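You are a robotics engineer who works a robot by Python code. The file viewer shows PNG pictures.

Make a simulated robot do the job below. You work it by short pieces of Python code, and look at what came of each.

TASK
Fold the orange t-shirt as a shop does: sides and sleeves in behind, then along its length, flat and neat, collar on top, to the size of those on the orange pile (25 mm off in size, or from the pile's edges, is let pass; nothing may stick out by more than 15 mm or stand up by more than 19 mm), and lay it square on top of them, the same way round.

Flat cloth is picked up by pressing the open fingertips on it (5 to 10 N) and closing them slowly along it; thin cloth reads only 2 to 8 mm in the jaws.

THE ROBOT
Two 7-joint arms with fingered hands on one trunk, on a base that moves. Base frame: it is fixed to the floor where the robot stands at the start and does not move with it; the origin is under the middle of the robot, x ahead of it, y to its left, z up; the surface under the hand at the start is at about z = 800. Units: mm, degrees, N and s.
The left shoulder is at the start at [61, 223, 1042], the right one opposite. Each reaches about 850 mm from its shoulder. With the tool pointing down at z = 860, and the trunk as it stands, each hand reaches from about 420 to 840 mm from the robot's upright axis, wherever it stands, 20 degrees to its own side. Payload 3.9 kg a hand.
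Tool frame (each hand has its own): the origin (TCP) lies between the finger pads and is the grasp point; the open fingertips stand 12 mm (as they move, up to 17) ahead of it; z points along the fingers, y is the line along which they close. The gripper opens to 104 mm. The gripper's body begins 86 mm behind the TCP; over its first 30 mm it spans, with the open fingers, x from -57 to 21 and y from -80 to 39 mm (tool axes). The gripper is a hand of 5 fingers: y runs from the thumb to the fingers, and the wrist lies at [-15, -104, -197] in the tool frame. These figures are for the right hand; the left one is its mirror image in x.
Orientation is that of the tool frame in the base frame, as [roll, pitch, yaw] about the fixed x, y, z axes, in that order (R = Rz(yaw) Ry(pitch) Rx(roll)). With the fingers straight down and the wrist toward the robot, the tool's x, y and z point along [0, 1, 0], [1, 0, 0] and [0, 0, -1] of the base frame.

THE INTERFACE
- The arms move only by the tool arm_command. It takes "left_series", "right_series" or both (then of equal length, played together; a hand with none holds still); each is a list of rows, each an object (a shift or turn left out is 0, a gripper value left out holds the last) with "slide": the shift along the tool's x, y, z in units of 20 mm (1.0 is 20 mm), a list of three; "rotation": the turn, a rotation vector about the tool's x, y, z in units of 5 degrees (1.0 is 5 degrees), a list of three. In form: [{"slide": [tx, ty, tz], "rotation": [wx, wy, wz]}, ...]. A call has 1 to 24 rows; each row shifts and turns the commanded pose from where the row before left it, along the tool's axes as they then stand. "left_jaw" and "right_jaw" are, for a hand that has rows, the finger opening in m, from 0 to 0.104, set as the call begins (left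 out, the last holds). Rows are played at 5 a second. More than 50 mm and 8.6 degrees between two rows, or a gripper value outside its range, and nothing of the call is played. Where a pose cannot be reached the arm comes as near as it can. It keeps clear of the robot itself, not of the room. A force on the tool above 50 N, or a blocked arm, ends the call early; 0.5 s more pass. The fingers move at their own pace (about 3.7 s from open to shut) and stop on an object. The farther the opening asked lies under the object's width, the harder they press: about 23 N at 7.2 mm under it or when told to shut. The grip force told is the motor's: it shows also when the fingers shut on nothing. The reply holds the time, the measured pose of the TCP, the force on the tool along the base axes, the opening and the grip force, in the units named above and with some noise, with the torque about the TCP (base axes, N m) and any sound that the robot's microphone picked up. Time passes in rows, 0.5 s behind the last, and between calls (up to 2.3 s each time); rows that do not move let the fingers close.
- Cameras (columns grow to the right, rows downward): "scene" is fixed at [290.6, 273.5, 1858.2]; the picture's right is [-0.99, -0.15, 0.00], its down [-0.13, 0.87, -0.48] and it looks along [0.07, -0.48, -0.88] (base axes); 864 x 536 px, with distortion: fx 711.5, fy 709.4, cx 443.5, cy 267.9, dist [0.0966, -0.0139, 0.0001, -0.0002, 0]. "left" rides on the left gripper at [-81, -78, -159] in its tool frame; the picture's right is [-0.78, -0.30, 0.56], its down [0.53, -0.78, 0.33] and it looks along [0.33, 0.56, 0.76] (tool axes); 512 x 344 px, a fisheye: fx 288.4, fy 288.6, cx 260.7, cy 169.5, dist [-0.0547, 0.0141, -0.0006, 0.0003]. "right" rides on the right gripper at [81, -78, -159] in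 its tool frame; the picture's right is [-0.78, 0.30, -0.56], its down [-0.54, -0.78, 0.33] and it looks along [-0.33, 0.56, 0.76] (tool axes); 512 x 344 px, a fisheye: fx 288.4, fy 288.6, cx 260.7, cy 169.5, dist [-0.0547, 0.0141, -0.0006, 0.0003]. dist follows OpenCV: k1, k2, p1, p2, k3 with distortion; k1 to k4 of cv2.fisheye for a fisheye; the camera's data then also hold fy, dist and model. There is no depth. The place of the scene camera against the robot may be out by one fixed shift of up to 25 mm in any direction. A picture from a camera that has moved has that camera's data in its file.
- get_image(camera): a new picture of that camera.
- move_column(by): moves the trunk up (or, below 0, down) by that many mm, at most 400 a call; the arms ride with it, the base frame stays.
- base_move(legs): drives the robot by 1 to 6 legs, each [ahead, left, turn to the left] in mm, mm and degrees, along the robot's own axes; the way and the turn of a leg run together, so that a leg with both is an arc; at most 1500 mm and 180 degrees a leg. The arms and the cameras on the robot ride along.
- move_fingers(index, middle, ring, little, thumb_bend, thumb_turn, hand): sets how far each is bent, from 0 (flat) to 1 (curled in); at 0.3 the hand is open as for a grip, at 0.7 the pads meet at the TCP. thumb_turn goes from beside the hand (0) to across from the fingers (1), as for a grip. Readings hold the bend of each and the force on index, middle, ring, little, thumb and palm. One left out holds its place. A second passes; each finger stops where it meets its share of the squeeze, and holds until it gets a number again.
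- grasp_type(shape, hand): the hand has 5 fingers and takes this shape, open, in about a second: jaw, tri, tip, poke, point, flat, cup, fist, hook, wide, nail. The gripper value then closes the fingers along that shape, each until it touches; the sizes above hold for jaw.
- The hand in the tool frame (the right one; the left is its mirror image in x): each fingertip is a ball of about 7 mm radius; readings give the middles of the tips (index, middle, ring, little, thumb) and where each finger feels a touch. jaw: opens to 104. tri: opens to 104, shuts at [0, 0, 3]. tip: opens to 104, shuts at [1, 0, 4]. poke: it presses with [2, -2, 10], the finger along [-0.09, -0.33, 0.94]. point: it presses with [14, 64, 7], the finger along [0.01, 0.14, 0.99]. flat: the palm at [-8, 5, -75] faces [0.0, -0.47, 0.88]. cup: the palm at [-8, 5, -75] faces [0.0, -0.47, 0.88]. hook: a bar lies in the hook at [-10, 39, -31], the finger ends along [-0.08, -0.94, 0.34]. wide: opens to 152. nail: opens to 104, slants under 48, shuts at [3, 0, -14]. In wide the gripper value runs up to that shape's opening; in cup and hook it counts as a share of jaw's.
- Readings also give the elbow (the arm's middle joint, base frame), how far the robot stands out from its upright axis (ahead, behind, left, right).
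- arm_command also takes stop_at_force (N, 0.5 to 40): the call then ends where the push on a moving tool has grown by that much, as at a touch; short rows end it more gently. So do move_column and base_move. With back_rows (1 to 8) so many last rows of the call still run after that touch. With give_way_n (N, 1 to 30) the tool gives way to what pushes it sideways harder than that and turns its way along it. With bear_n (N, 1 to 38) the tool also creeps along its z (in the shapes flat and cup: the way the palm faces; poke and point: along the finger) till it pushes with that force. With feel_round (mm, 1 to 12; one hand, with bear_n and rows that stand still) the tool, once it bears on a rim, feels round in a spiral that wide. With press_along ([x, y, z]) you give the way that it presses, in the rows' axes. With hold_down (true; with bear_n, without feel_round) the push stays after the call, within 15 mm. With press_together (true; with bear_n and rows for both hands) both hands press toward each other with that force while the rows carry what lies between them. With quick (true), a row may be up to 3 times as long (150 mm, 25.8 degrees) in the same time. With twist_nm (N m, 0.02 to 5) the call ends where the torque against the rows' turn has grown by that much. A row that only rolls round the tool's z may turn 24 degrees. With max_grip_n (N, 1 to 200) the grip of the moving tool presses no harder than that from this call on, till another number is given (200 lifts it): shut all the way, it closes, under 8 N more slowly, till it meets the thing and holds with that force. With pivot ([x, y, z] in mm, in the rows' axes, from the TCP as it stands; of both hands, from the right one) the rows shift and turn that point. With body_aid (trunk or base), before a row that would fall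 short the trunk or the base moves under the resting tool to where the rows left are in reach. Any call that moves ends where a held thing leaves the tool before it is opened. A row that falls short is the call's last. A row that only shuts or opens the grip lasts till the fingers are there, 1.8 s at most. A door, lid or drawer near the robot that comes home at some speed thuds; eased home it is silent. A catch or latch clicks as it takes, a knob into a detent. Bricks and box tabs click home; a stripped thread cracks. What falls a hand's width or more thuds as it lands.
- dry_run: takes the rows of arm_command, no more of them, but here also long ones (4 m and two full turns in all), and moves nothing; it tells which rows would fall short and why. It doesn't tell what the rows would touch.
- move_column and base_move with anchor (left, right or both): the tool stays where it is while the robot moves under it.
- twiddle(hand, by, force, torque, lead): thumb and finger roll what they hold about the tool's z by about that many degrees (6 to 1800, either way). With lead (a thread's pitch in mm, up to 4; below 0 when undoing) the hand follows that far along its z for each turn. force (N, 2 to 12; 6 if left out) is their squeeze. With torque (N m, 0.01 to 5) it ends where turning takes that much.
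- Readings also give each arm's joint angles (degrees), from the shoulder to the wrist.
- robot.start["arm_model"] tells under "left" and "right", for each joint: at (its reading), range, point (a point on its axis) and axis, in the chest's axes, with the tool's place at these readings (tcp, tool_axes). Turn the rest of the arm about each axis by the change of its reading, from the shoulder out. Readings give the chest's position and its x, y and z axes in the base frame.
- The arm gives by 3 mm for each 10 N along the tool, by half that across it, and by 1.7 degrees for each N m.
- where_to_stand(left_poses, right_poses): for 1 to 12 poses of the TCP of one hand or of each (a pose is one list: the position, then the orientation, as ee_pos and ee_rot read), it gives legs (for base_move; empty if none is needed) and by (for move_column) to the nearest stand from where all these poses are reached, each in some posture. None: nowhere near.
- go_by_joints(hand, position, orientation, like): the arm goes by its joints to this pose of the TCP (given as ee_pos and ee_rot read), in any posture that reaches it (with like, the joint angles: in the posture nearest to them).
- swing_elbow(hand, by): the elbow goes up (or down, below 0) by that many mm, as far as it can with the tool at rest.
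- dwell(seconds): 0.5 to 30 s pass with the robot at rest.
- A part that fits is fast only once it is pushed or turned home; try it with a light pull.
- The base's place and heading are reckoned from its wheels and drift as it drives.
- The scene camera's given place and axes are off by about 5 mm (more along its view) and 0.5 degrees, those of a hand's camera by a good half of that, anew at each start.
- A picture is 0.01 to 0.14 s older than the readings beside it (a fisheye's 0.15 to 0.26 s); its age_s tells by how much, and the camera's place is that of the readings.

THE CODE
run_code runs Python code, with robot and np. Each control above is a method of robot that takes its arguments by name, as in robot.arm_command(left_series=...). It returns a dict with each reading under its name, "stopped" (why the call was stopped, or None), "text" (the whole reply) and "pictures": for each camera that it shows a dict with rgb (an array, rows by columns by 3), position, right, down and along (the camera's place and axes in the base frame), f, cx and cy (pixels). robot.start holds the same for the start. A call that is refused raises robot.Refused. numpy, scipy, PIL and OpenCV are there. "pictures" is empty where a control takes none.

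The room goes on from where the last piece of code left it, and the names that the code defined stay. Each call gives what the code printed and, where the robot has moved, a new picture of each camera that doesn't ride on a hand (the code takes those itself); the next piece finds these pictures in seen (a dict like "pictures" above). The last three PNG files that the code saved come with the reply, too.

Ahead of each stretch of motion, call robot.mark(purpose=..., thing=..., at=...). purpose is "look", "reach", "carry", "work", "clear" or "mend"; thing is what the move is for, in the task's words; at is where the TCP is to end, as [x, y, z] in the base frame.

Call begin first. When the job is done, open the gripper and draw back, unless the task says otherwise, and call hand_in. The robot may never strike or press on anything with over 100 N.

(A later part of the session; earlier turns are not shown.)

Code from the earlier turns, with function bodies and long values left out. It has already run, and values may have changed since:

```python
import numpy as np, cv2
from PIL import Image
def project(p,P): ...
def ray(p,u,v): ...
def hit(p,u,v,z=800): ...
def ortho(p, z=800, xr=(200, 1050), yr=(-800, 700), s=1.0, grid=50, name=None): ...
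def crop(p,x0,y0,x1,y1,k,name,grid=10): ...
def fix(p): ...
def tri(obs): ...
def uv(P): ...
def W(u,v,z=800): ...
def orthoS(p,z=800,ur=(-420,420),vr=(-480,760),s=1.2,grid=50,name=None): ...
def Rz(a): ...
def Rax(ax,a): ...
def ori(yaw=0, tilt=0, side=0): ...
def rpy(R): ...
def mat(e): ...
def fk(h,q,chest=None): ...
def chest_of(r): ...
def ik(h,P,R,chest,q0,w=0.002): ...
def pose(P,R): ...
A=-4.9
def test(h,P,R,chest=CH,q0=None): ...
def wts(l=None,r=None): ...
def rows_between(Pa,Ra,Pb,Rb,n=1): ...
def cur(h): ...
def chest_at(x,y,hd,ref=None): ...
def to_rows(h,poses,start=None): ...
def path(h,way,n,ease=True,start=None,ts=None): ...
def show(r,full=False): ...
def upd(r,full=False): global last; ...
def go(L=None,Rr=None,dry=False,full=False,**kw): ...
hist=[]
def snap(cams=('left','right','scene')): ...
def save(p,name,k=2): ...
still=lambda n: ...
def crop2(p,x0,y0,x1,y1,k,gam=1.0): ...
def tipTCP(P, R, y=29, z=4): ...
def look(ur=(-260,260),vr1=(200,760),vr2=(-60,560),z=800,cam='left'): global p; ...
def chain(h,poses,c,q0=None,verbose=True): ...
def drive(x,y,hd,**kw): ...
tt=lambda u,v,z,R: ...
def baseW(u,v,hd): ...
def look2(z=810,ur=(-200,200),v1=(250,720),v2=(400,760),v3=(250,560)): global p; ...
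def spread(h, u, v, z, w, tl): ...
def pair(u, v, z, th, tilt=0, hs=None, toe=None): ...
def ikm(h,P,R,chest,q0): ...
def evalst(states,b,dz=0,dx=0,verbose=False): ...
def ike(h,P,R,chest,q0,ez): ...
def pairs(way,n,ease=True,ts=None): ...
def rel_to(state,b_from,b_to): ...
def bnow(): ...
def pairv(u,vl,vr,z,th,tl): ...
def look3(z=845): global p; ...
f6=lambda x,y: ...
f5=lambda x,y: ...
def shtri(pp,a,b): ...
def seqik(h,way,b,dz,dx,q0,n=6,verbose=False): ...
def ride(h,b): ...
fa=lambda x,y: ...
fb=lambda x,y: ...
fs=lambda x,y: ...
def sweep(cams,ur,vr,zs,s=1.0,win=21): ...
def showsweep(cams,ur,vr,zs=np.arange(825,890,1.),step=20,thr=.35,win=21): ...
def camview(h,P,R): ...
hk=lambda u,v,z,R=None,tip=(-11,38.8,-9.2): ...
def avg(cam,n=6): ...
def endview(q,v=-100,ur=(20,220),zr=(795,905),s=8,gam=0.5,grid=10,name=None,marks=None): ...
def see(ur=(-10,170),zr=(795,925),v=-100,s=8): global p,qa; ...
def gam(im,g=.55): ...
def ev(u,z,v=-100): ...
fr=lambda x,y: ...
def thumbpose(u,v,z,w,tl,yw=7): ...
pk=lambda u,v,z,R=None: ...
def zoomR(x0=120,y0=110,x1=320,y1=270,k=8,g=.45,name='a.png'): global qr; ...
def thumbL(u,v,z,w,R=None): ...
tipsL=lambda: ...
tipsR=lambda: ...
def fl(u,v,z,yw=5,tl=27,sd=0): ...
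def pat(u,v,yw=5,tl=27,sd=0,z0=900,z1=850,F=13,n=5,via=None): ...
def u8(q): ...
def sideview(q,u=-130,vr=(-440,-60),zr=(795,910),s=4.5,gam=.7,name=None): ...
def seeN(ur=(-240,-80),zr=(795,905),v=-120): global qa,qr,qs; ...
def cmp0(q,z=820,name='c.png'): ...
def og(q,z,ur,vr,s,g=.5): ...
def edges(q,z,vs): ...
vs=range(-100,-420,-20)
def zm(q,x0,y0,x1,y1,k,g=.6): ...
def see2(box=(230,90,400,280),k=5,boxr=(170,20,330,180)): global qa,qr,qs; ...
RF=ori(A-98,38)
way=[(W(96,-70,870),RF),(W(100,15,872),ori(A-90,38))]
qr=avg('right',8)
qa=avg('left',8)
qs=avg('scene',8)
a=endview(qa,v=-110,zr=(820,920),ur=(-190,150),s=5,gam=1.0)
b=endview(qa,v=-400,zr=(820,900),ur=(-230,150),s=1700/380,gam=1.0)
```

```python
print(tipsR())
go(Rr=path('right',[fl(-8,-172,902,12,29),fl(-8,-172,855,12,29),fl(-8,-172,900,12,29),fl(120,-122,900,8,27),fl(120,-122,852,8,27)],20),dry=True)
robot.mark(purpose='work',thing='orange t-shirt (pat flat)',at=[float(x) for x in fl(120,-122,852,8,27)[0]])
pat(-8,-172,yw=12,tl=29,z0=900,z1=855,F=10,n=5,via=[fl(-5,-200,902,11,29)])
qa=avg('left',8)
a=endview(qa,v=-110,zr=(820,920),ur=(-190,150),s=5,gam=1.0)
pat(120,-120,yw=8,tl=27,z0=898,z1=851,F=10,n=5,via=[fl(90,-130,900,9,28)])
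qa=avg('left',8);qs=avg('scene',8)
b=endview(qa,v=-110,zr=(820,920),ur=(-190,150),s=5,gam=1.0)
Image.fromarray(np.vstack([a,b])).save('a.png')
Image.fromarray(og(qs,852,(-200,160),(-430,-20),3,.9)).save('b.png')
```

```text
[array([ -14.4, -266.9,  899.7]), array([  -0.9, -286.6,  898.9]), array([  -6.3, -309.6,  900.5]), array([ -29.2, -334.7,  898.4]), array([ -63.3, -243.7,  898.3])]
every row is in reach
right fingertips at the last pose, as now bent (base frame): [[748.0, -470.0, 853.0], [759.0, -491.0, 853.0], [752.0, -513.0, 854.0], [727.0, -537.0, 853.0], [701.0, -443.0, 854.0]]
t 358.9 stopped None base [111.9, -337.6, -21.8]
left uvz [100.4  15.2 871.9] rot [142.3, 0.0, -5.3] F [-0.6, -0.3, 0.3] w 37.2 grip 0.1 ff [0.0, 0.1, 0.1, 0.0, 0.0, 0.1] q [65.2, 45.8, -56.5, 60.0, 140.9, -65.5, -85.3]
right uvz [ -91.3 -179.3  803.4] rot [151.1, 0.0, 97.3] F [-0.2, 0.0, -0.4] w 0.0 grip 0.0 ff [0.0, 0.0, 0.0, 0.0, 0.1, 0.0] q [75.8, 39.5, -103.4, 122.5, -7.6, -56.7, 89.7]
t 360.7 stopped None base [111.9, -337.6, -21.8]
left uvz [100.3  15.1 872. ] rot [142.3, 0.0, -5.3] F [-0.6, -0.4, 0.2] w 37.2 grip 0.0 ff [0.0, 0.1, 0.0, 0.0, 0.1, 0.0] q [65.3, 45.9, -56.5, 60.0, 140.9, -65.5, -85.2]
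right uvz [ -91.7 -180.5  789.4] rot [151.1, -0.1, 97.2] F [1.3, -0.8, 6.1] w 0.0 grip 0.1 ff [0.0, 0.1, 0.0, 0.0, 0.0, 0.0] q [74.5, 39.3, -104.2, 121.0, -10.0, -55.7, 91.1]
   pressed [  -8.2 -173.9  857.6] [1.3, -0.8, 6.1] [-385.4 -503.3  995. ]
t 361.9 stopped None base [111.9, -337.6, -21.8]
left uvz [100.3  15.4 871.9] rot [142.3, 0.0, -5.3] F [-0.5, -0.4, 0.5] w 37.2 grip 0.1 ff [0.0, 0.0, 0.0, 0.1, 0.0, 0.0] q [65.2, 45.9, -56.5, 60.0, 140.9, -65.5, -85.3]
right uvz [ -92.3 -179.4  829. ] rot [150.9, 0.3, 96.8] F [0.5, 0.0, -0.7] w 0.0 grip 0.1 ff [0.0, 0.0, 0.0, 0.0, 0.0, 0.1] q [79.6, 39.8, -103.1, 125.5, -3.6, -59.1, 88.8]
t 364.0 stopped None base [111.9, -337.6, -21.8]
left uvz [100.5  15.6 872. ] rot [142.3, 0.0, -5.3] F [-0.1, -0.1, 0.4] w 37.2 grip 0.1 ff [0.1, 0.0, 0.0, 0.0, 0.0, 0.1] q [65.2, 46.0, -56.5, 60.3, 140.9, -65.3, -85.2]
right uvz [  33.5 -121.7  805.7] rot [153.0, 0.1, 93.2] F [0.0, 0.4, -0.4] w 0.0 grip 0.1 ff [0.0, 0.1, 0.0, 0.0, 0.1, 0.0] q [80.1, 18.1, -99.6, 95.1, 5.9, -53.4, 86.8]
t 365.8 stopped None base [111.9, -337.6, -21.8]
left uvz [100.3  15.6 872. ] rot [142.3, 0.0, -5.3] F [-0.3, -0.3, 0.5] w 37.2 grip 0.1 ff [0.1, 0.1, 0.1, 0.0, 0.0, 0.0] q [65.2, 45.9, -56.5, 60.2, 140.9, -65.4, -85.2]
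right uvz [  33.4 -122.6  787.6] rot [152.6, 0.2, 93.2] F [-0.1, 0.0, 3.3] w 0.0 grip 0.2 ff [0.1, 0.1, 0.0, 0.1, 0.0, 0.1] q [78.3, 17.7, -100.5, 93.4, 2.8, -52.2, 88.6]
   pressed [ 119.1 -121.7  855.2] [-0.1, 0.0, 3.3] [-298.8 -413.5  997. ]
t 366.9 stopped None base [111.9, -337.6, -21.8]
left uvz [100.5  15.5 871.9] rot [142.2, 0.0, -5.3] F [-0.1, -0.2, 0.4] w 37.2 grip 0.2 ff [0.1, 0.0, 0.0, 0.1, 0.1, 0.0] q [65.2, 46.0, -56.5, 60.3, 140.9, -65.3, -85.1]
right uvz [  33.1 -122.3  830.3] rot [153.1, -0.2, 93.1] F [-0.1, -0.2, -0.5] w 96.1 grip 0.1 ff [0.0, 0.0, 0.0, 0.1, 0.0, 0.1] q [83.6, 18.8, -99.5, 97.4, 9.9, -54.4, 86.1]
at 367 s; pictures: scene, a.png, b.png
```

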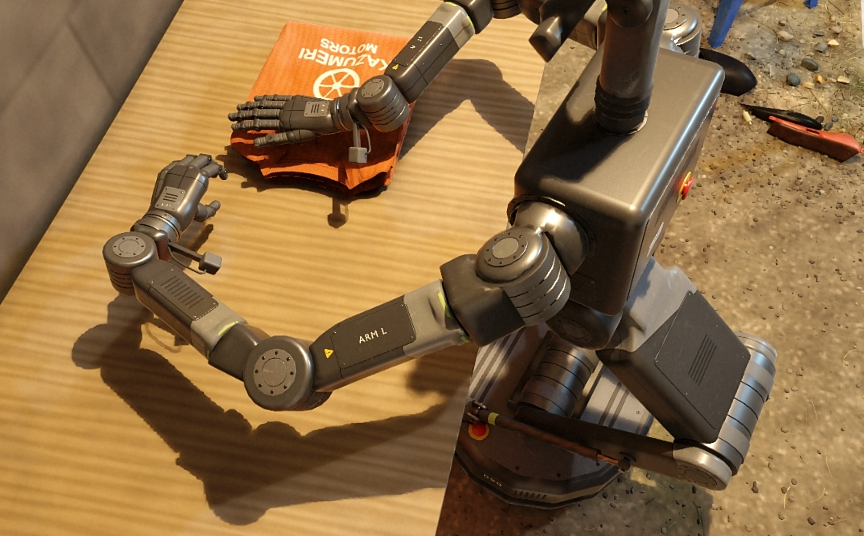

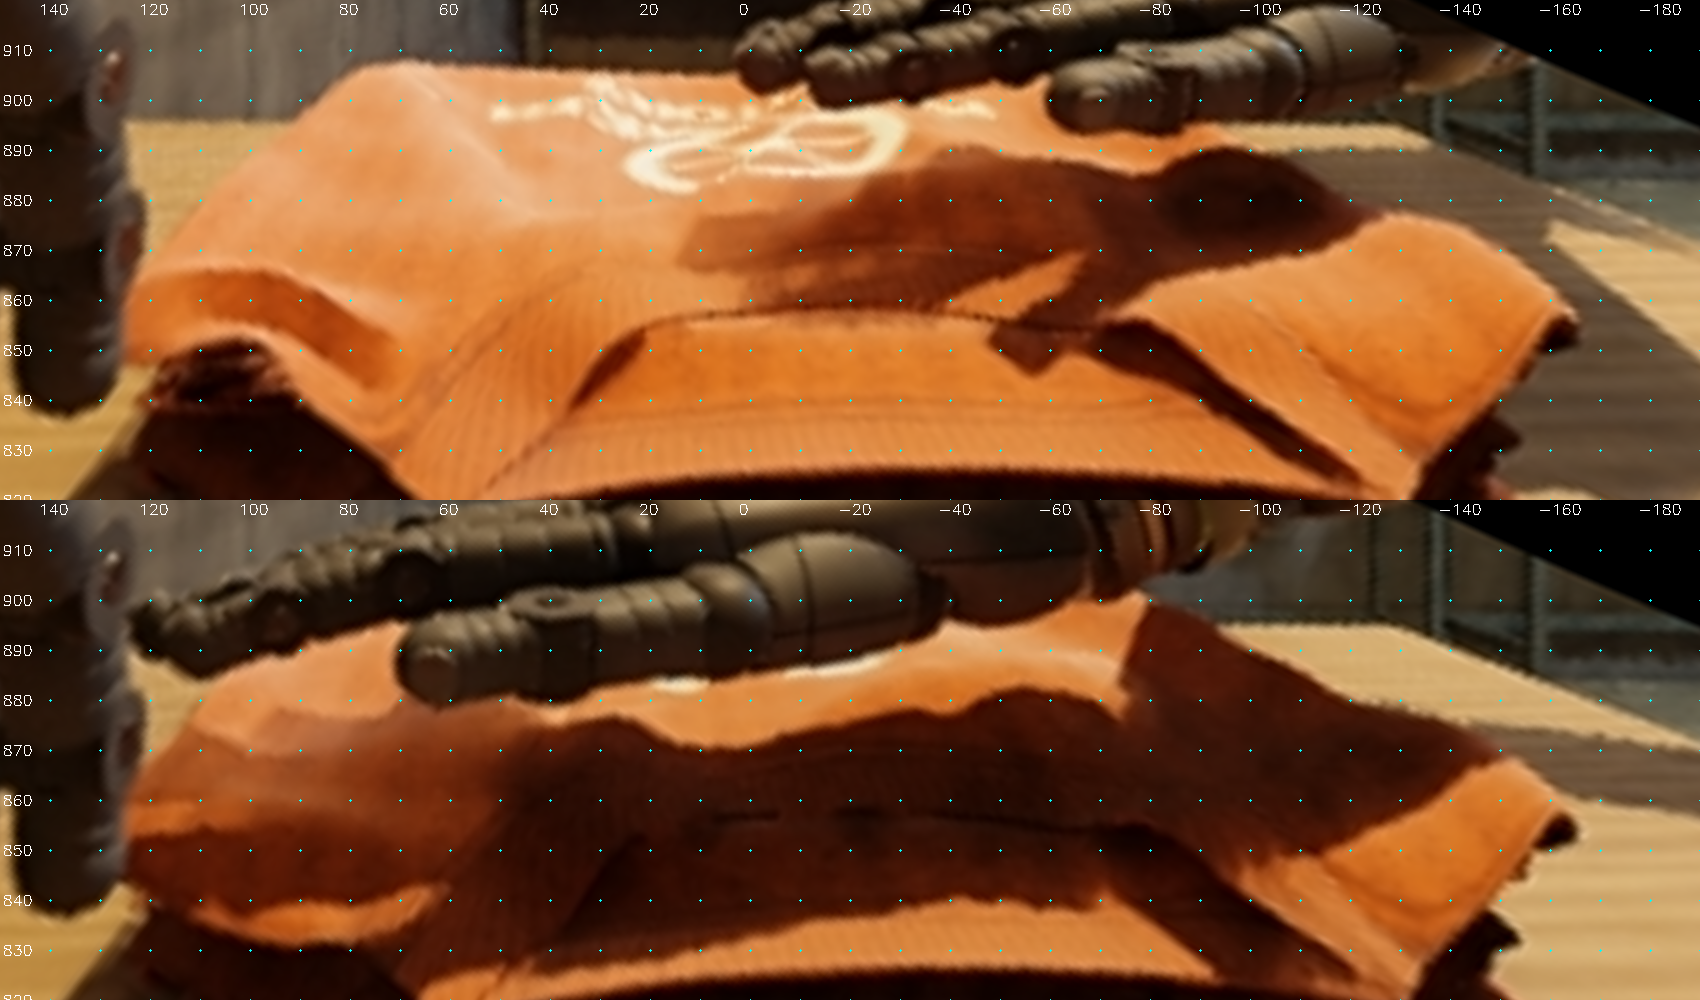

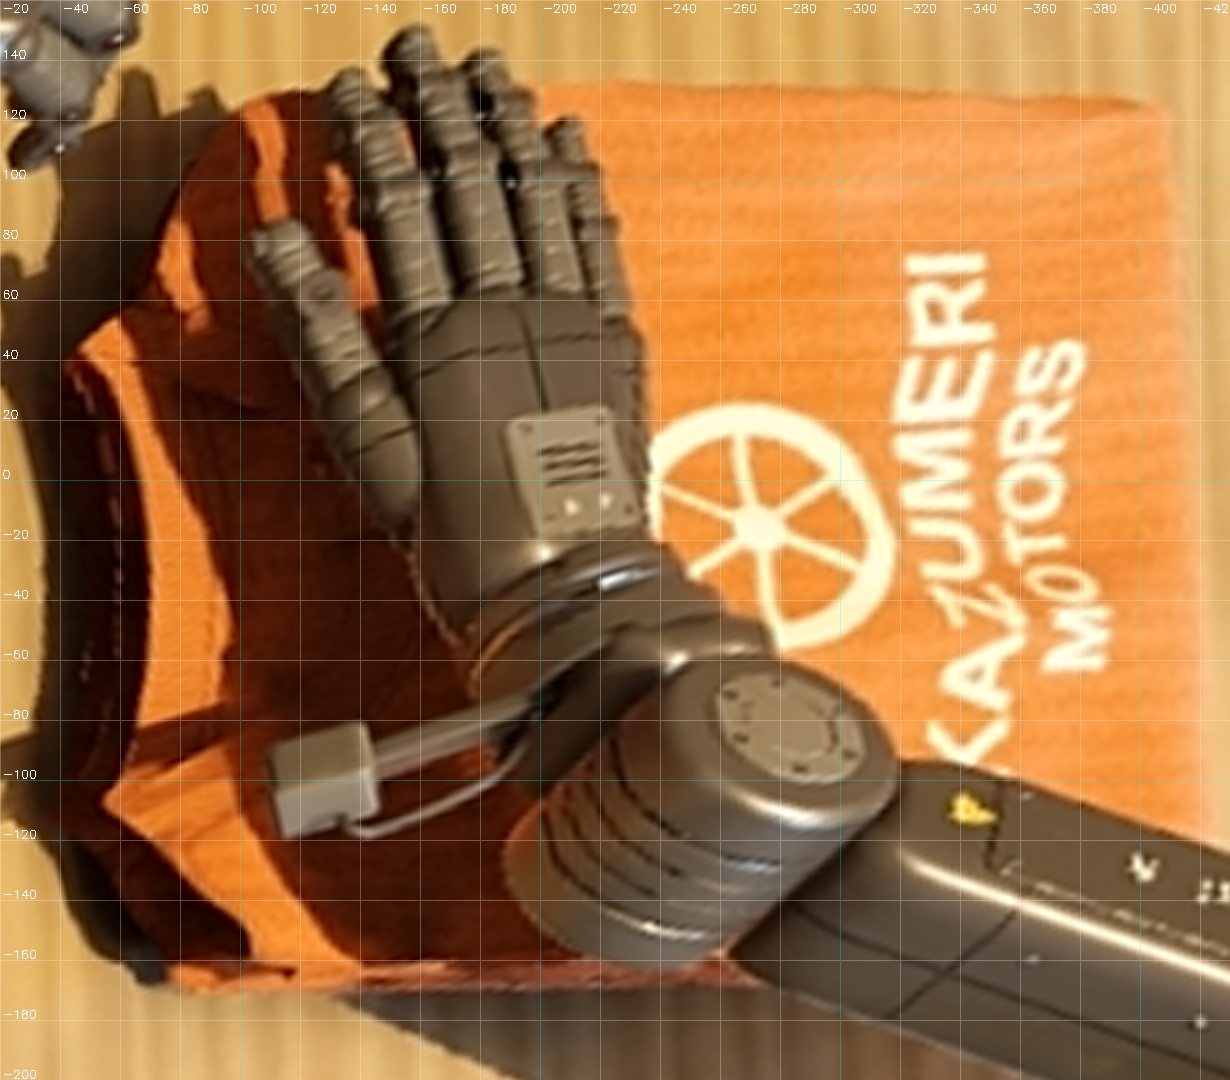

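```python
way=[fl(70,-250,915,6,27),fl(0,-400,915,6,28),fl(-20,-465,900,8,29)]
go(Rr=path('right',way,12),dry=True)
robot.mark(purpose='clear',thing='orange t-shirt',at=[float(x) for x in way[-1][0]])
go(Rr=path('right',way,12))
qa=avg('left',10);qs=avg('scene',12);qr=avg('right',10)
a=orthoS(u8(hist[0]['scene']),z=832,ur=(-190,150),vr=(-440,-30),s=2.3,grid=20);b=orthoS(u8(qs),z=858,ur=(-190,150),vr=(-440,-30),s=2.3,grid=20)
Image.fromarray(np.hstack([a,b])).save('a.png')
Image.fromarray(np.hstack([crop2(u8(qa),190,0,512,344,3,0.9),crop2(u8(qr),40,0,340,344,3,1.1)])).save('b.png')
print(edges(qs,858,vs).T,uv(qr['position']))
```

```text
every row is in reach
right fingertips at the last pose, as now bent (base frame): [[578.0, -800.0, 899.0], [591.0, -822.0, 899.0], [582.0, -844.0, 899.0], [559.0, -868.0, 899.0], [532.0, -774.0, 900.0]]
t 369.7 stopped None base [111.9, -337.6, -21.8]
left uvz [100.   14.3 872.2] rot [142.3, 0.0, -5.3] F [-0.5, -0.4, 0.0] w 37.2 grip 0.0 ff [0.0, 0.0, 0.0, 0.0, 0.0, 0.1] q [65.3, 45.9, -56.5, 60.0, 140.9, -65.5, -85.2]
right uvz [-104.2 -468.6  831. ] rot [151.0, -0.3, 93.1] F [0.2, 0.5, -0.4] w 96.1 grip 0.0 ff [0.0, 0.1, 0.0, 0.0, 0.1, 0.0] q [81.7, 75.3, -99.9, 107.3, 5.2, -8.9, 77.5]
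[[-100.   -120.   -140.   -160.   -180.   -200.   -220.   -240.   -260.
  -280.   -300.   -320.   -340.   -360.   -380.   -400.  ]
 [ 124.    127.75  128.    128.75  130.    128.75  130.    128.75  128.25
   128.    128.    126.    124.75  124.5   125.    118.25]
 [-173.5  -173.5  -172.25 -172.25 -172.   -172.25 -171.75 -170.75 -171.
  -171.   -169.75 -169.25 -169.25 -167.75 -150.   -146.25]] [-259.8 -409.3  932. ]
at 370 s; pictures: scene, a.png, b.png
```

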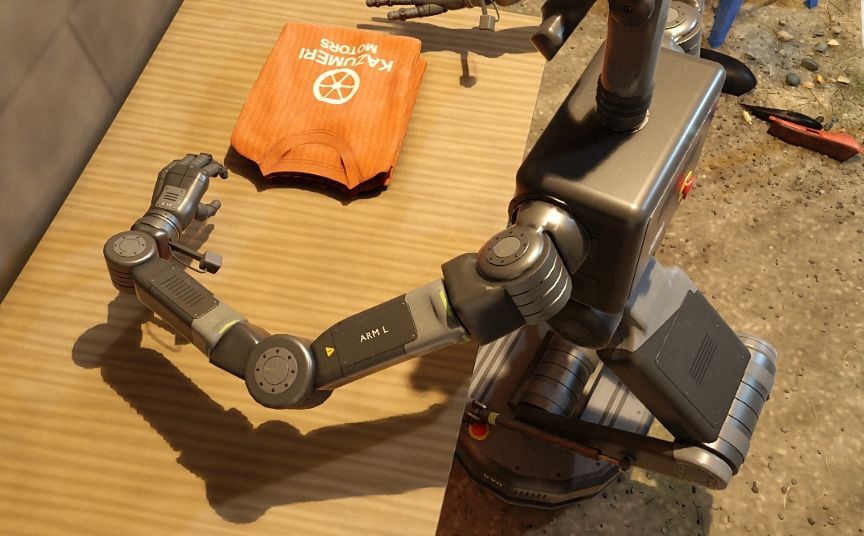

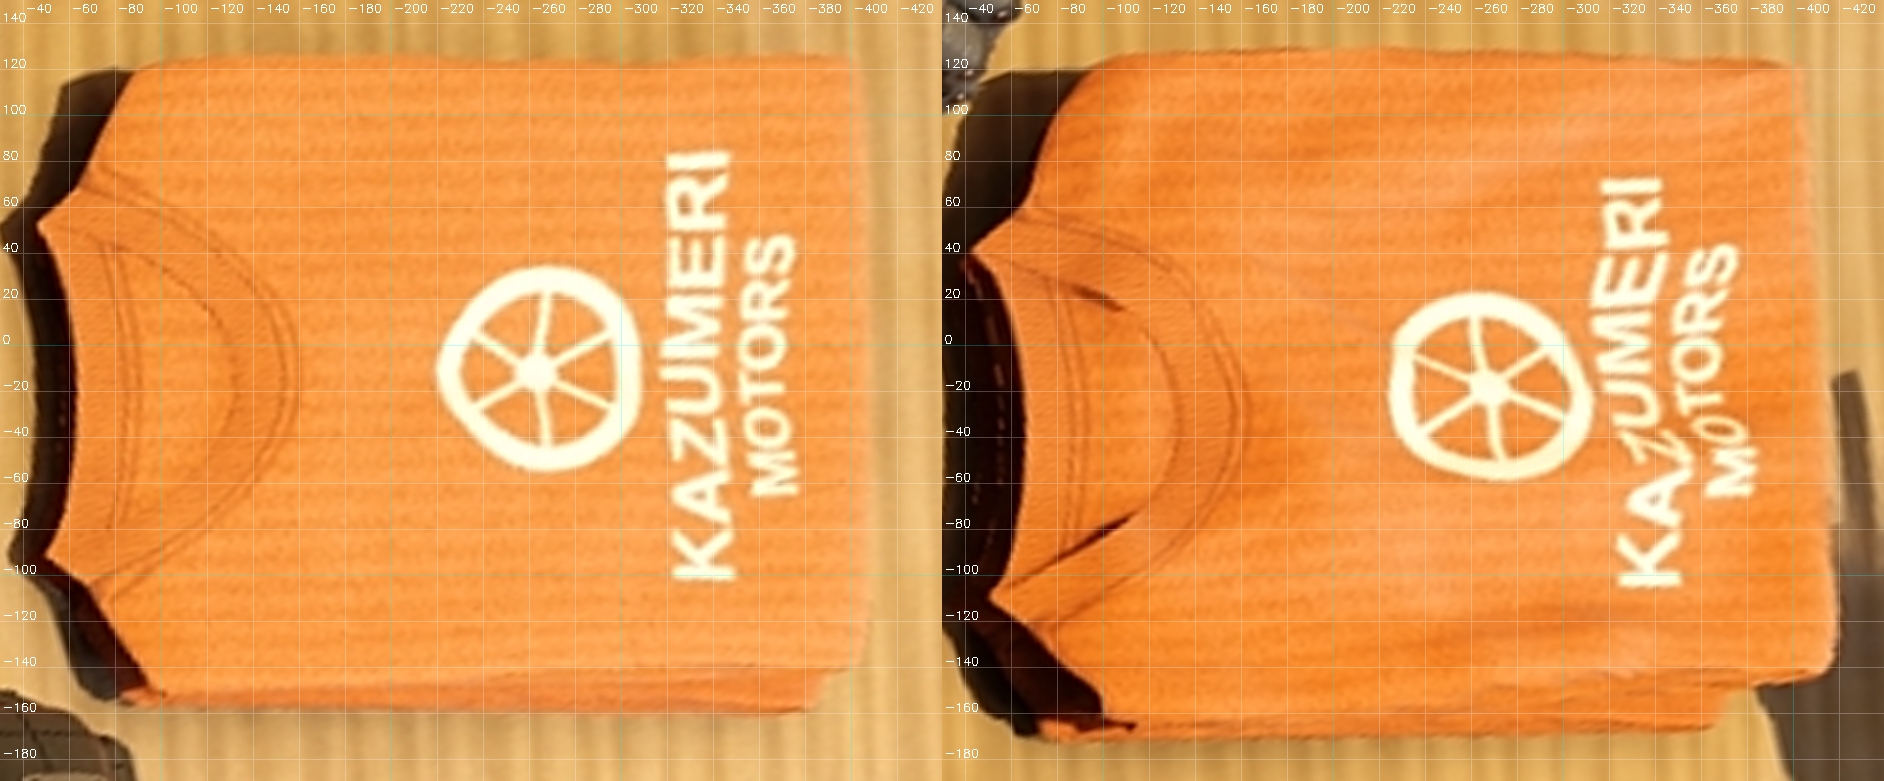

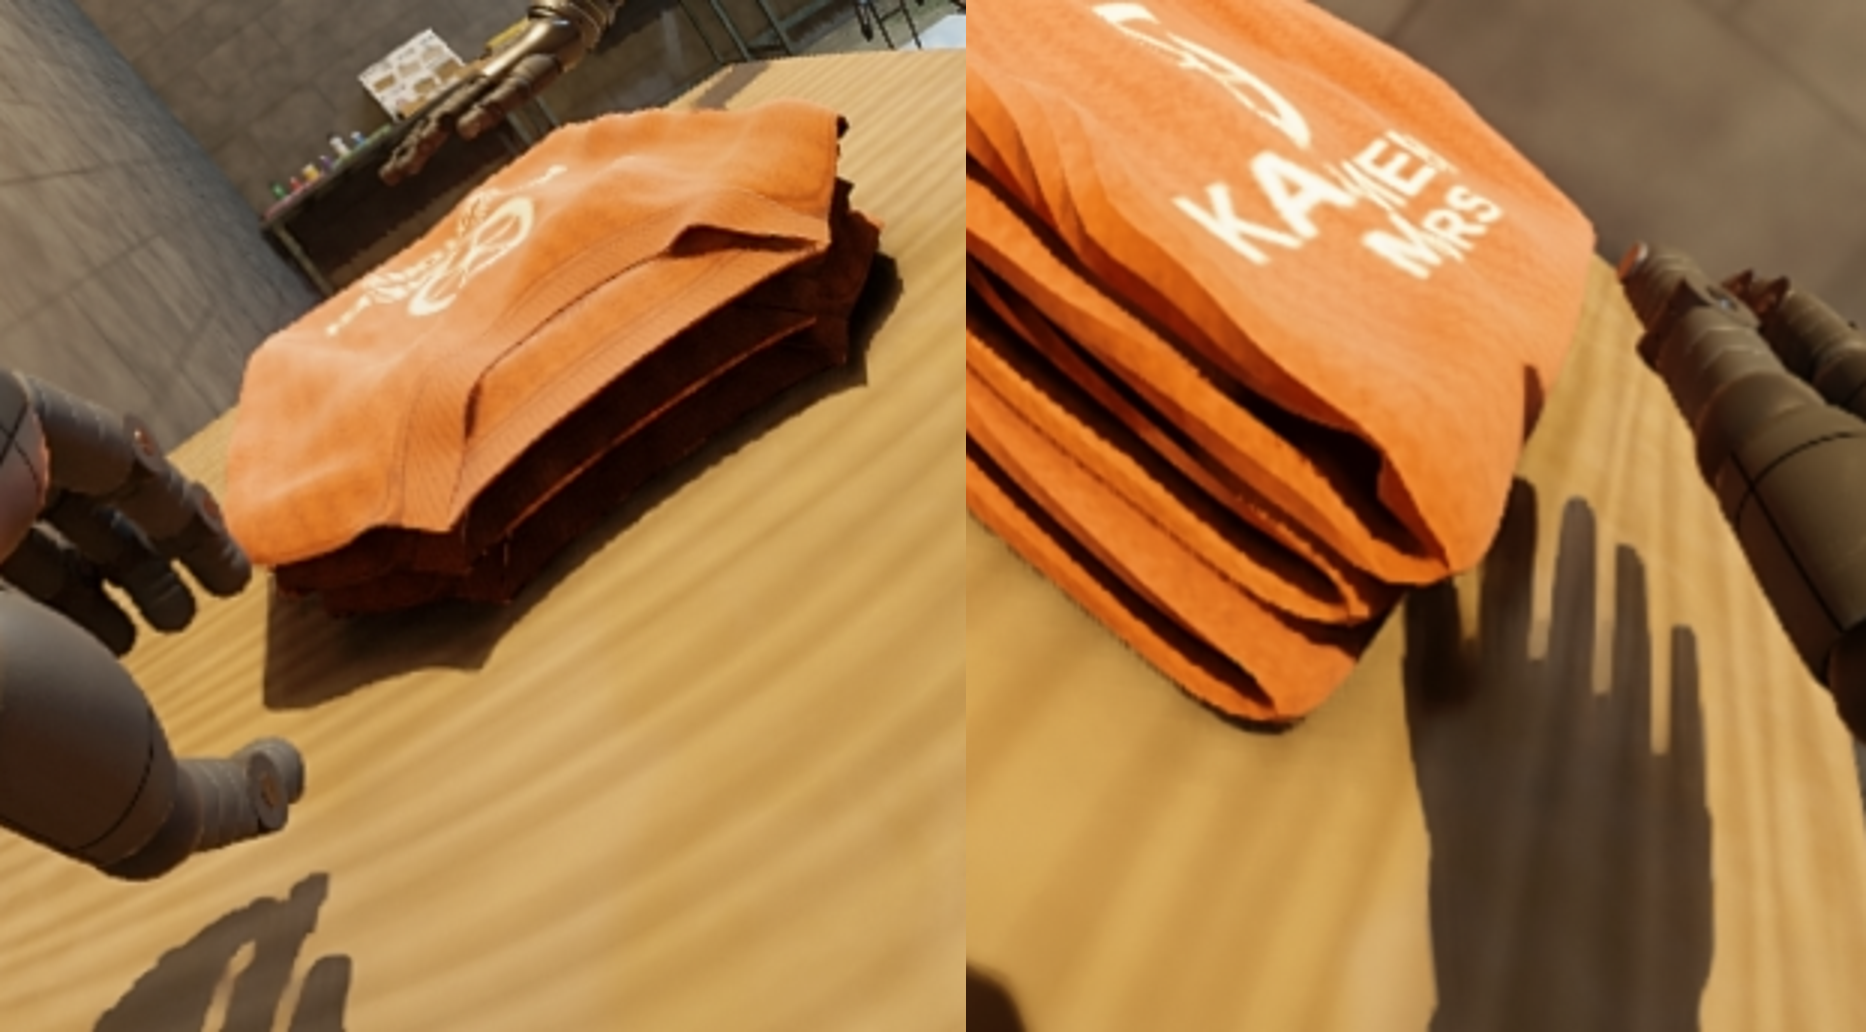

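```python
Image.fromarray(og(qs,858,(-190,-90),(-430,-30),4.5,.9)).save('a.png')
a=endview(qa,v=-110,zr=(800,920),ur=(-190,150),s=5,gam=.8);b=sideview(qr,u=-145,vr=(-440,-100),zr=(795,915),s=5,gam=1.0)
Image.fromarray(np.vstack([a,b])).save('b.png')
Z,Q=showsweep([u8(qs),u8(qa)],(-160,130),(-410,-60),step=15,thr=.5)
```

```text
-70  -85 -100 -115 -130 -145 -160 -175 -190 -205 -220 -235 -250 -265 -280 -295 -310 -325 -340 -355 -370 -385 -400
 120    .   25    .    .    .    .    .    .    .    .   70    .    .    .    .    .    .    .    .    .   72    .    .
 105    .   45    .   44   39   68   66    .    .   84   83   82   82   81   80    .    .    .    .    .   59   58   48
  90    .   44    .   42   39   34   29   63   60   55   76   74    .    .    .    .    .    .    .   25   51   58    .
  75    .    .   48    .   80   77   33   31   26    .    .    .    .    .    .   56    .   54   51    .   50   56    .
  60    .    .    .   85   83   46    .   47   43   39    .    .   46   54   83   51   81    .   82   87    .    .    .
  45    .    .   61   60   61    .    .   45   43   36   42   49   48   86    .   50    .    .   57   69    .    .    .
  30   41   55   54    .    .    .    .   83    .    .    .    .   50   50   48    .    .    .   47    .    .    .   44
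  15   41    .   55    .    .    .    .    .    .    .    .   51   51   51   52   52    .    .   47    .    .    .   54
   0   40    .   42   43    .    .    .    .   54    .    .    .    .    .    .   80   42   32    .    .    .    .   53
 -15    .   40   42   67   48   48    .    .    .    .   80   59    .    .   58   79    .    .    .    .   48    .    .
 -30    .   40   42   46   48   48    .    .    .    .   78   58   32    .   60   59    .   37    .    .    .    .    .
 -45    .   40    .    .   48   48    .   61    .    .    .   59   59   58   61   36    .    .    .    .   28    .    .
 -60    .    .    .    .   48    .    .   65    .    .    .   66   63   61   65    .    .    .    .    .   60    .    .
 -75   40    .    .    .    .   58   60    .   69   58   44    .    .   32   34    .    .    .   51   77    .    .    .
 -90   40    .    .    .   58   58   60   83   54   60   46   69   52   53    .   56    .    .   55    .    .    .    .
-105   40    .    .   35   58   57   57    .   71    .   47   88   39    .   28   56   49    .   55   75   58   60   61
-120   49   39   31   57   58    .   62   50   50   44   45   59   58    .    .   78   57    .    .    .    .    .    .
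-135    .   44   39   25    .   52    .   56   57   32   52   38   31    .    .   42   43    .   28   27    .    .    .
-150    .    .    .   30   64    .   37   38   40   61   45   63    .   69   68   41   69   69   41    .   30   63   63
at 370 s; pictures: a.png, b.png
```

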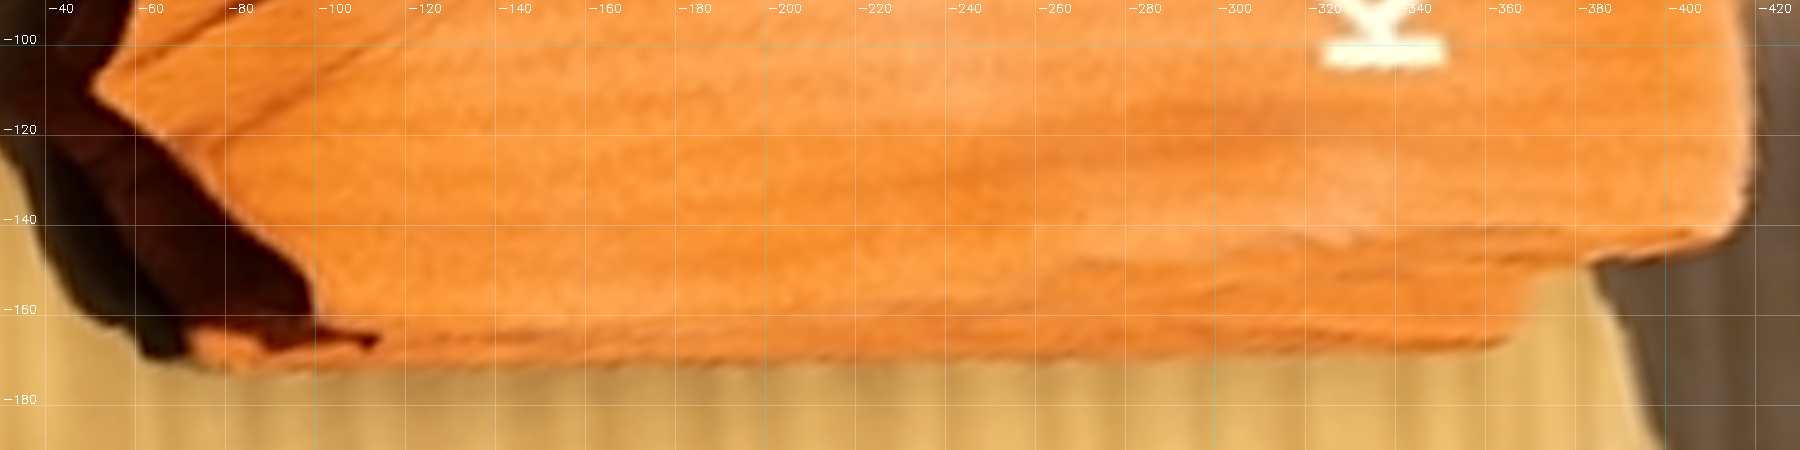

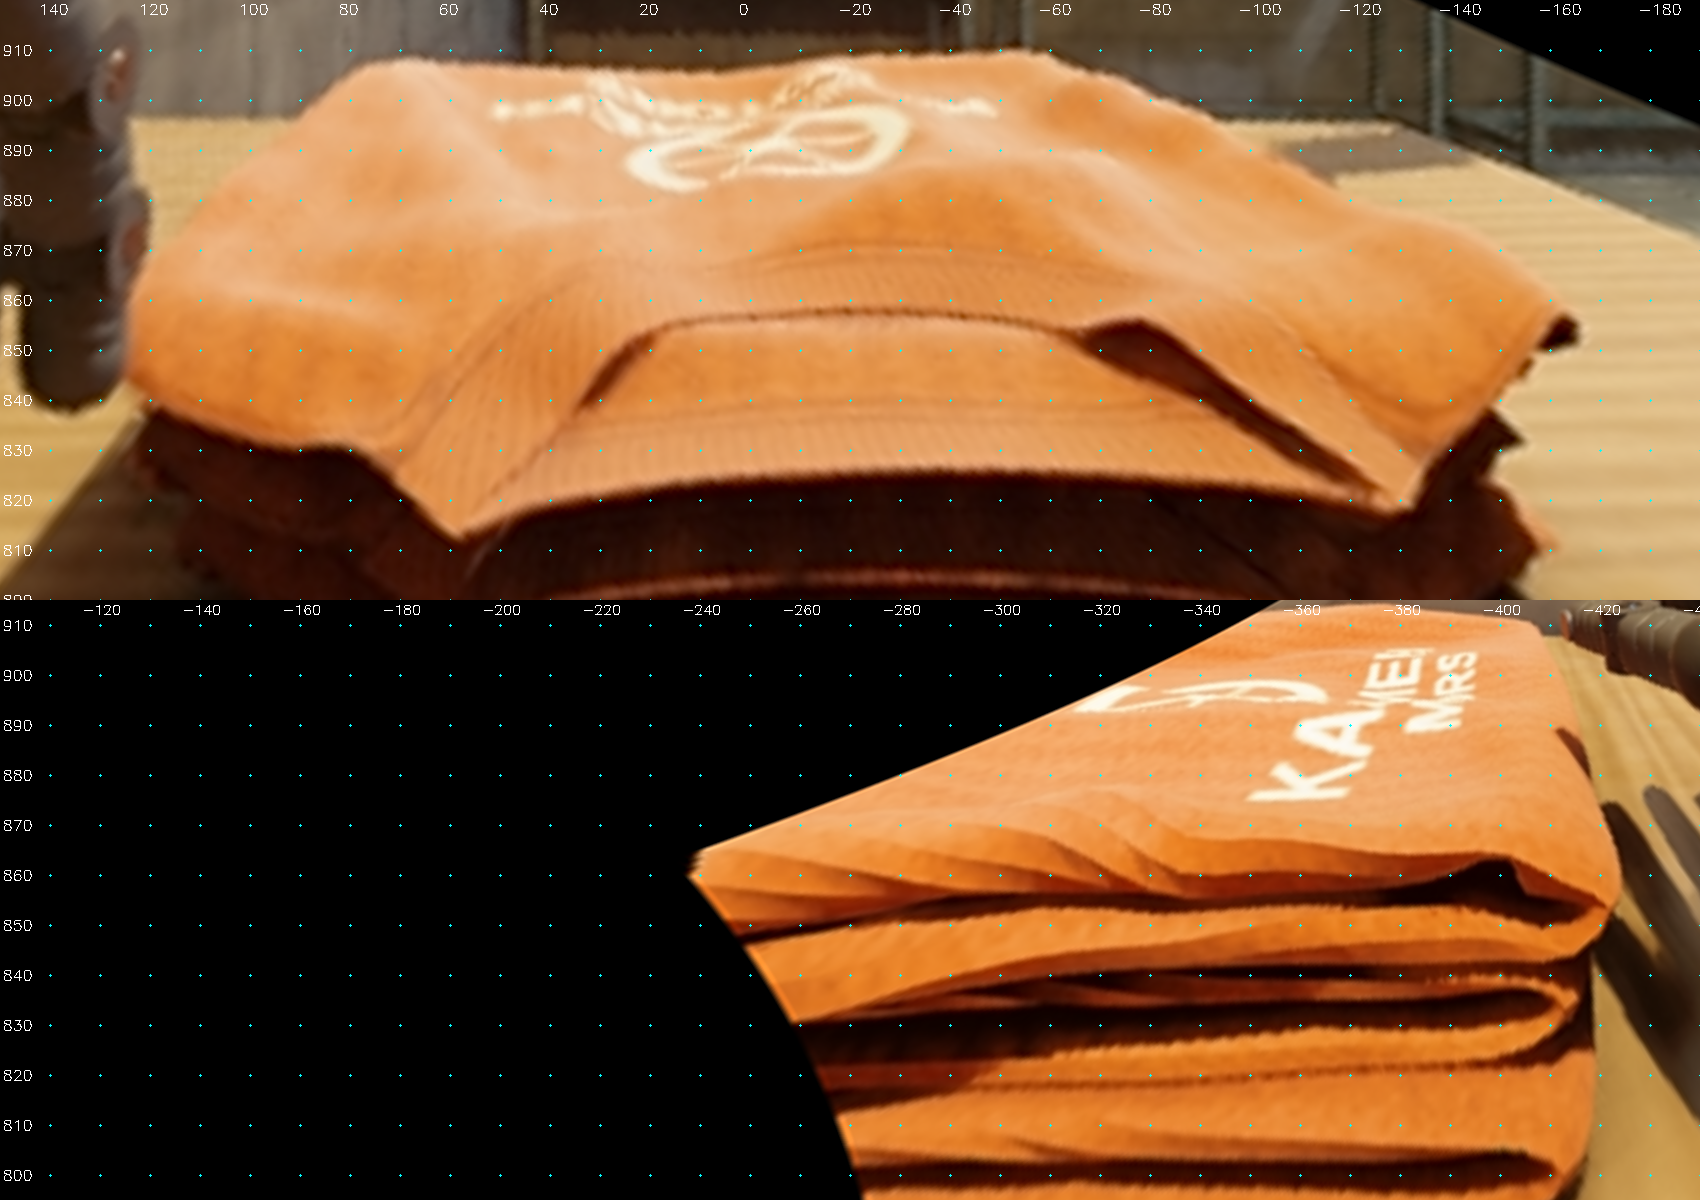

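```python
a=sideview(qr,u=105,vr=(-480,-120),zr=(830,900),s=5,gam=1.0)
b=sideview(qr,u=380,vr=(-600,-240),zr=(770,840),s=5,gam=1.0)
c=sideview(qa,u=114,vr=(-420,-60),zr=(830,900),s=5,gam=1.0)
Image.fromarray(np.vstack([a,b,c])).save('a.png')
```

```text
at 370 s; pictures: a.png
```

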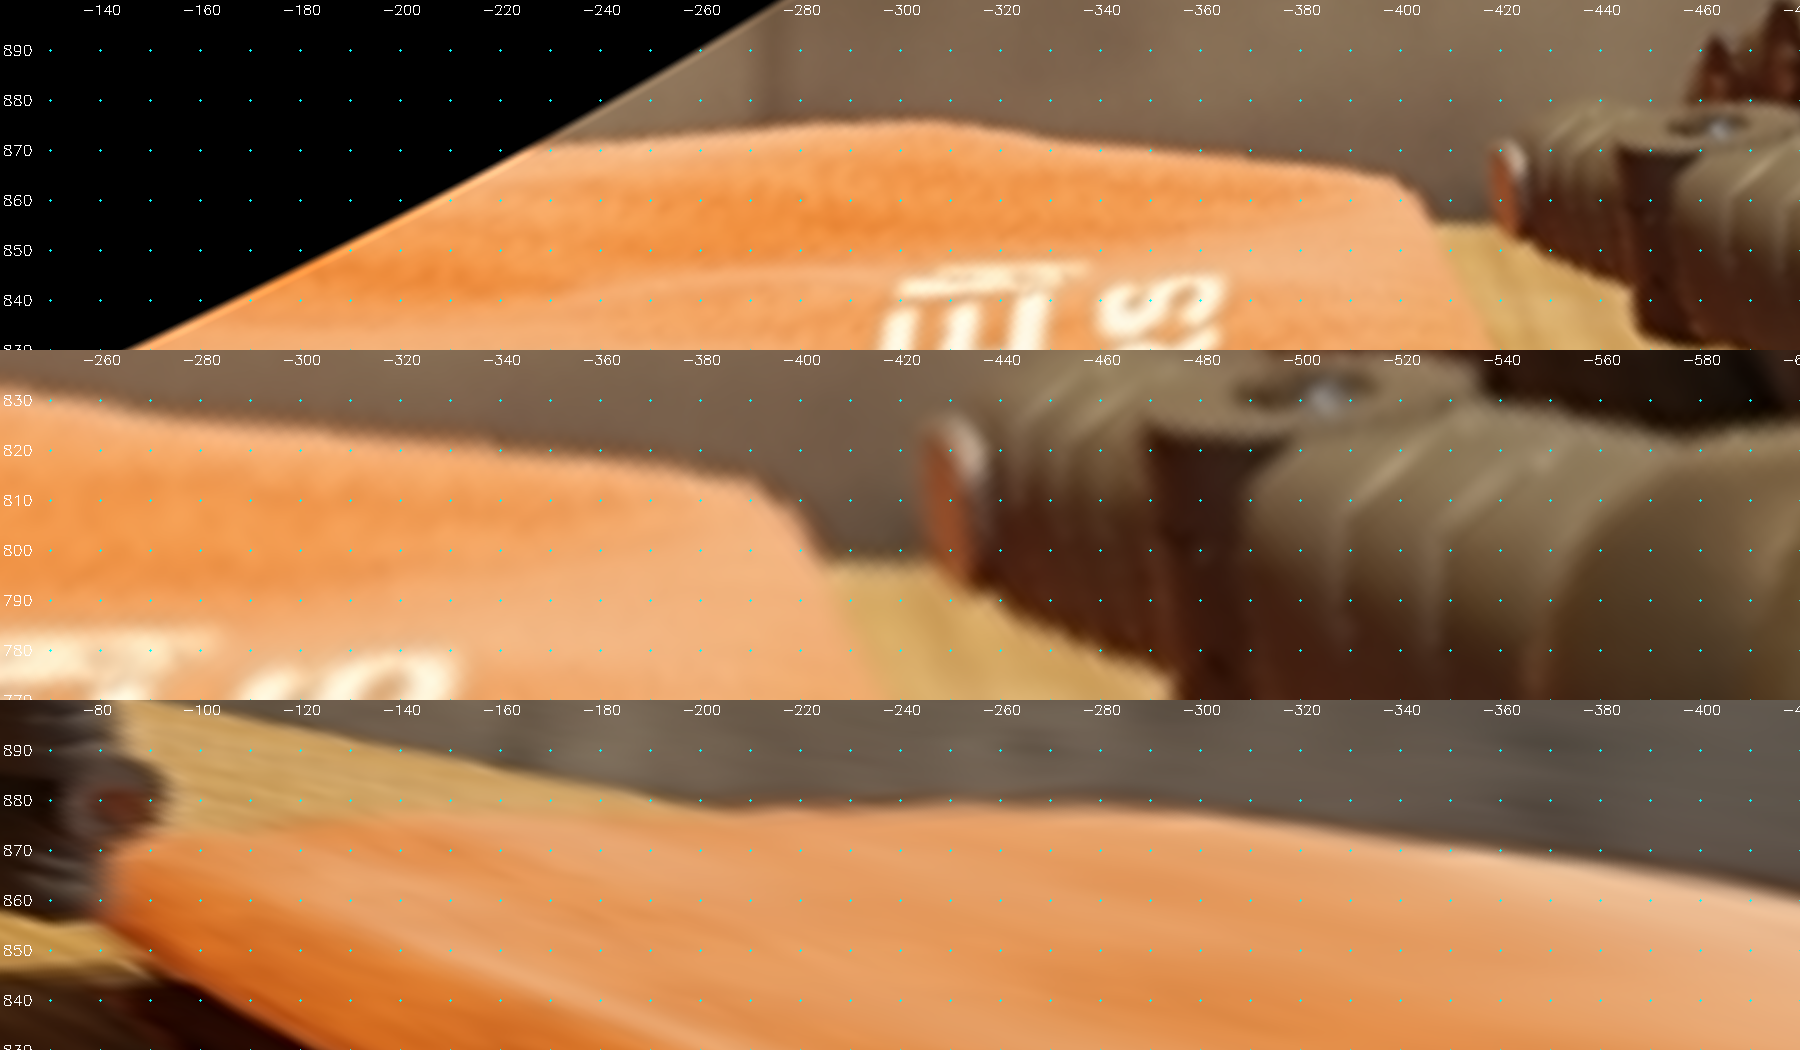

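```python
go(Rr=path('right',[fl(70,-380,908,5,28),fl(128,-290,900,4,27),fl(128,-290,852,4,27),fl(128,-290,900,4,27),fl(130,-205,898,5,27),fl(130,-205,852,5,27)],20),dry=True)
robot.mark(purpose='work',thing='orange t-shirt (pat the far edge flat)',at=[float(x) for x in fl(130,-205,852,5,27)[0]])
pat(128,-288,yw=4,tl=27,z0=898,z1=850,F=11,n=7,via=[fl(70,-380,908,5,28)])
pat(130,-200,yw=5,tl=27,z0=896,z1=850,F=11,n=3)
qa=avg('left',10);qr=avg('right',10);qs=avg('scene',8)
a=sideview(qr,u=105,vr=(-330,30),zr=(830,900),s=5,gam=1.0)
c=sideview(qa,u=114,vr=(-420,-60),zr=(830,900),s=5,gam=1.0)
Image.fromarray(np.vstack([a,c])).save('a.png')
```

```text
every row is in reach
right fingertips at the last pose, as now bent (base frame): [[751.0, -551.0, 851.0], [763.0, -574.0, 851.0], [753.0, -595.0, 850.0], [729.0, -618.0, 852.0], [707.0, -522.0, 853.0]]
t 372.2 stopped None base [111.9, -337.6, -21.8]
left uvz [100.5  15.3 872. ] rot [142.3, 0.0, -5.3] F [-0.6, -0.1, 0.3] w 37.2 grip 0.0 ff [0.1, 0.0, 0.0, 0.0, 0.1, 0.0] q [65.1, 45.9, -56.5, 60.2, 140.9, -65.4, -85.3]
right uvz [  42.  -283.   805.3] rot [153.2, 0.1, 89.2] F [-0.1, 0.2, -0.3] w 96.1 grip 0.2 ff [0.1, 0.0, 0.1, 0.1, 0.0, 0.0] q [82.3, 36.4, -100.2, 94.4, 7.4, -38.0, 84.7]
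t 374.0 stopped None base [111.9, -337.6, -21.8]
left uvz [100.2  15.7 872. ] rot [142.3, 0.0, -5.3] F [-0.6, 0.0, 0.2] w 37.2 grip 0.1 ff [0.0, 0.0, 0.0, 0.0, 0.1, 0.0] q [65.2, 45.8, -56.5, 59.9, 140.9, -65.5, -85.3]
right uvz [  41.9 -284.2  788. ] rot [152.8, 0.2, 89.2] F [0.6, 1.4, 5.5] w 96.1 grip 0.0 ff [0.0, 0.1, 0.0, 0.0, 0.0, 0.1] q [80.0, 35.9, -100.2, 92.5, 3.6, -36.8, 86.9]
   pressed [ 128.9 -288.9  855.1] [0.6, 1.4, 5.5] [-362.2 -493.2 1019. ]
t 375.2 stopped None base [111.9, -337.6, -21.8]
left uvz [100.5  15.3 872.3] rot [142.3, 0.0, -5.3] F [-0.3, -0.3, 0.6] w 37.2 grip 0.1 ff [0.0, 0.0, 0.0, 0.1, 0.0, 0.0] q [65.2, 45.9, -56.5, 60.2, 141.0, -65.4, -85.3]
right uvz [  41.  -285.2  828.6] rot [153.2, 0.1, 89.2] F [0.0, 0.3, -0.7] w 0.0 grip 0.1 ff [0.1, 0.0, 0.1, 0.0, 0.1, 0.0] q [86.3, 37.4, -101.7, 96.6, 11.1, -38.7, 83.9]
t 377.1 stopped None base [111.9, -337.6, -21.8]
left uvz [100.4  15.5 872.2] rot [142.3, 0.0, -5.3] F [-0.7, -0.3, 0.2] w 37.2 grip 0.1 ff [0.0, 0.0, 0.1, 0.0, 0.1, 0.0] q [65.2, 46.0, -56.5, 60.3, 140.9, -65.3, -85.2]
right uvz [  43.9 -197.4  807.1] rot [152.8, -0.1, 89.6] F [0.0, 0.0, 0.1] w 0.0 grip 0.0 ff [0.0, 0.0, 0.0, 0.0, 0.1, 0.0] q [81.7, 26.3, -100.1, 95.3, 6.3, -48.3, 87.5]
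t 378.9 stopped None base [111.9, -337.6, -21.8]
left uvz [100.2  15.7 872. ] rot [142.3, 0.0, -5.3] F [-0.6, -0.4, 0.4] w 37.2 grip 0.1 ff [0.0, 0.1, 0.1, 0.0, 0.0, 0.1] q [65.3, 45.9, -56.5, 60.1, 140.9, -65.4, -85.2]
right uvz [  43.5 -197.1  788. ] rot [152.9, -0.4, 90.3] F [-0.2, 1.1, 6.5] w 0.0 grip 0.1 ff [0.1, 0.1, 0.0, 0.0, 0.0, 0.0] q [79.9, 25.9, -100.8, 93.2, 3.7, -46.1, 89.1]
   pressed [ 130.3 -200.4  854.1] [-0.2, 1.1, 6.5] [-322.5 -452.7 1009. ]
t 380.2 stopped None base [111.9, -337.6, -21.8]
left uvz [100.5  15.5 871.9] rot [142.3, 0.0, -5.3] F [-0.3, -0.3, 0.2] w 37.2 grip 0.0 ff [0.0, 0.0, 0.0, 0.0, 0.1, 0.0] q [65.2, 45.9, -56.5, 60.2, 140.9, -65.4, -85.2]
right uvz [  43.2 -198.2  826.9] rot [153.3, 0.2, 90.2] F [0.2, 0.1, -0.2] w 96.1 grip 0.0 ff [0.0, 0.1, 0.1, 0.1, 0.1, 0.1] q [85.0, 27.0, -100.8, 97.0, 10.1, -48.6, 86.1]
at 380 s; pictures: scene, a.png
```

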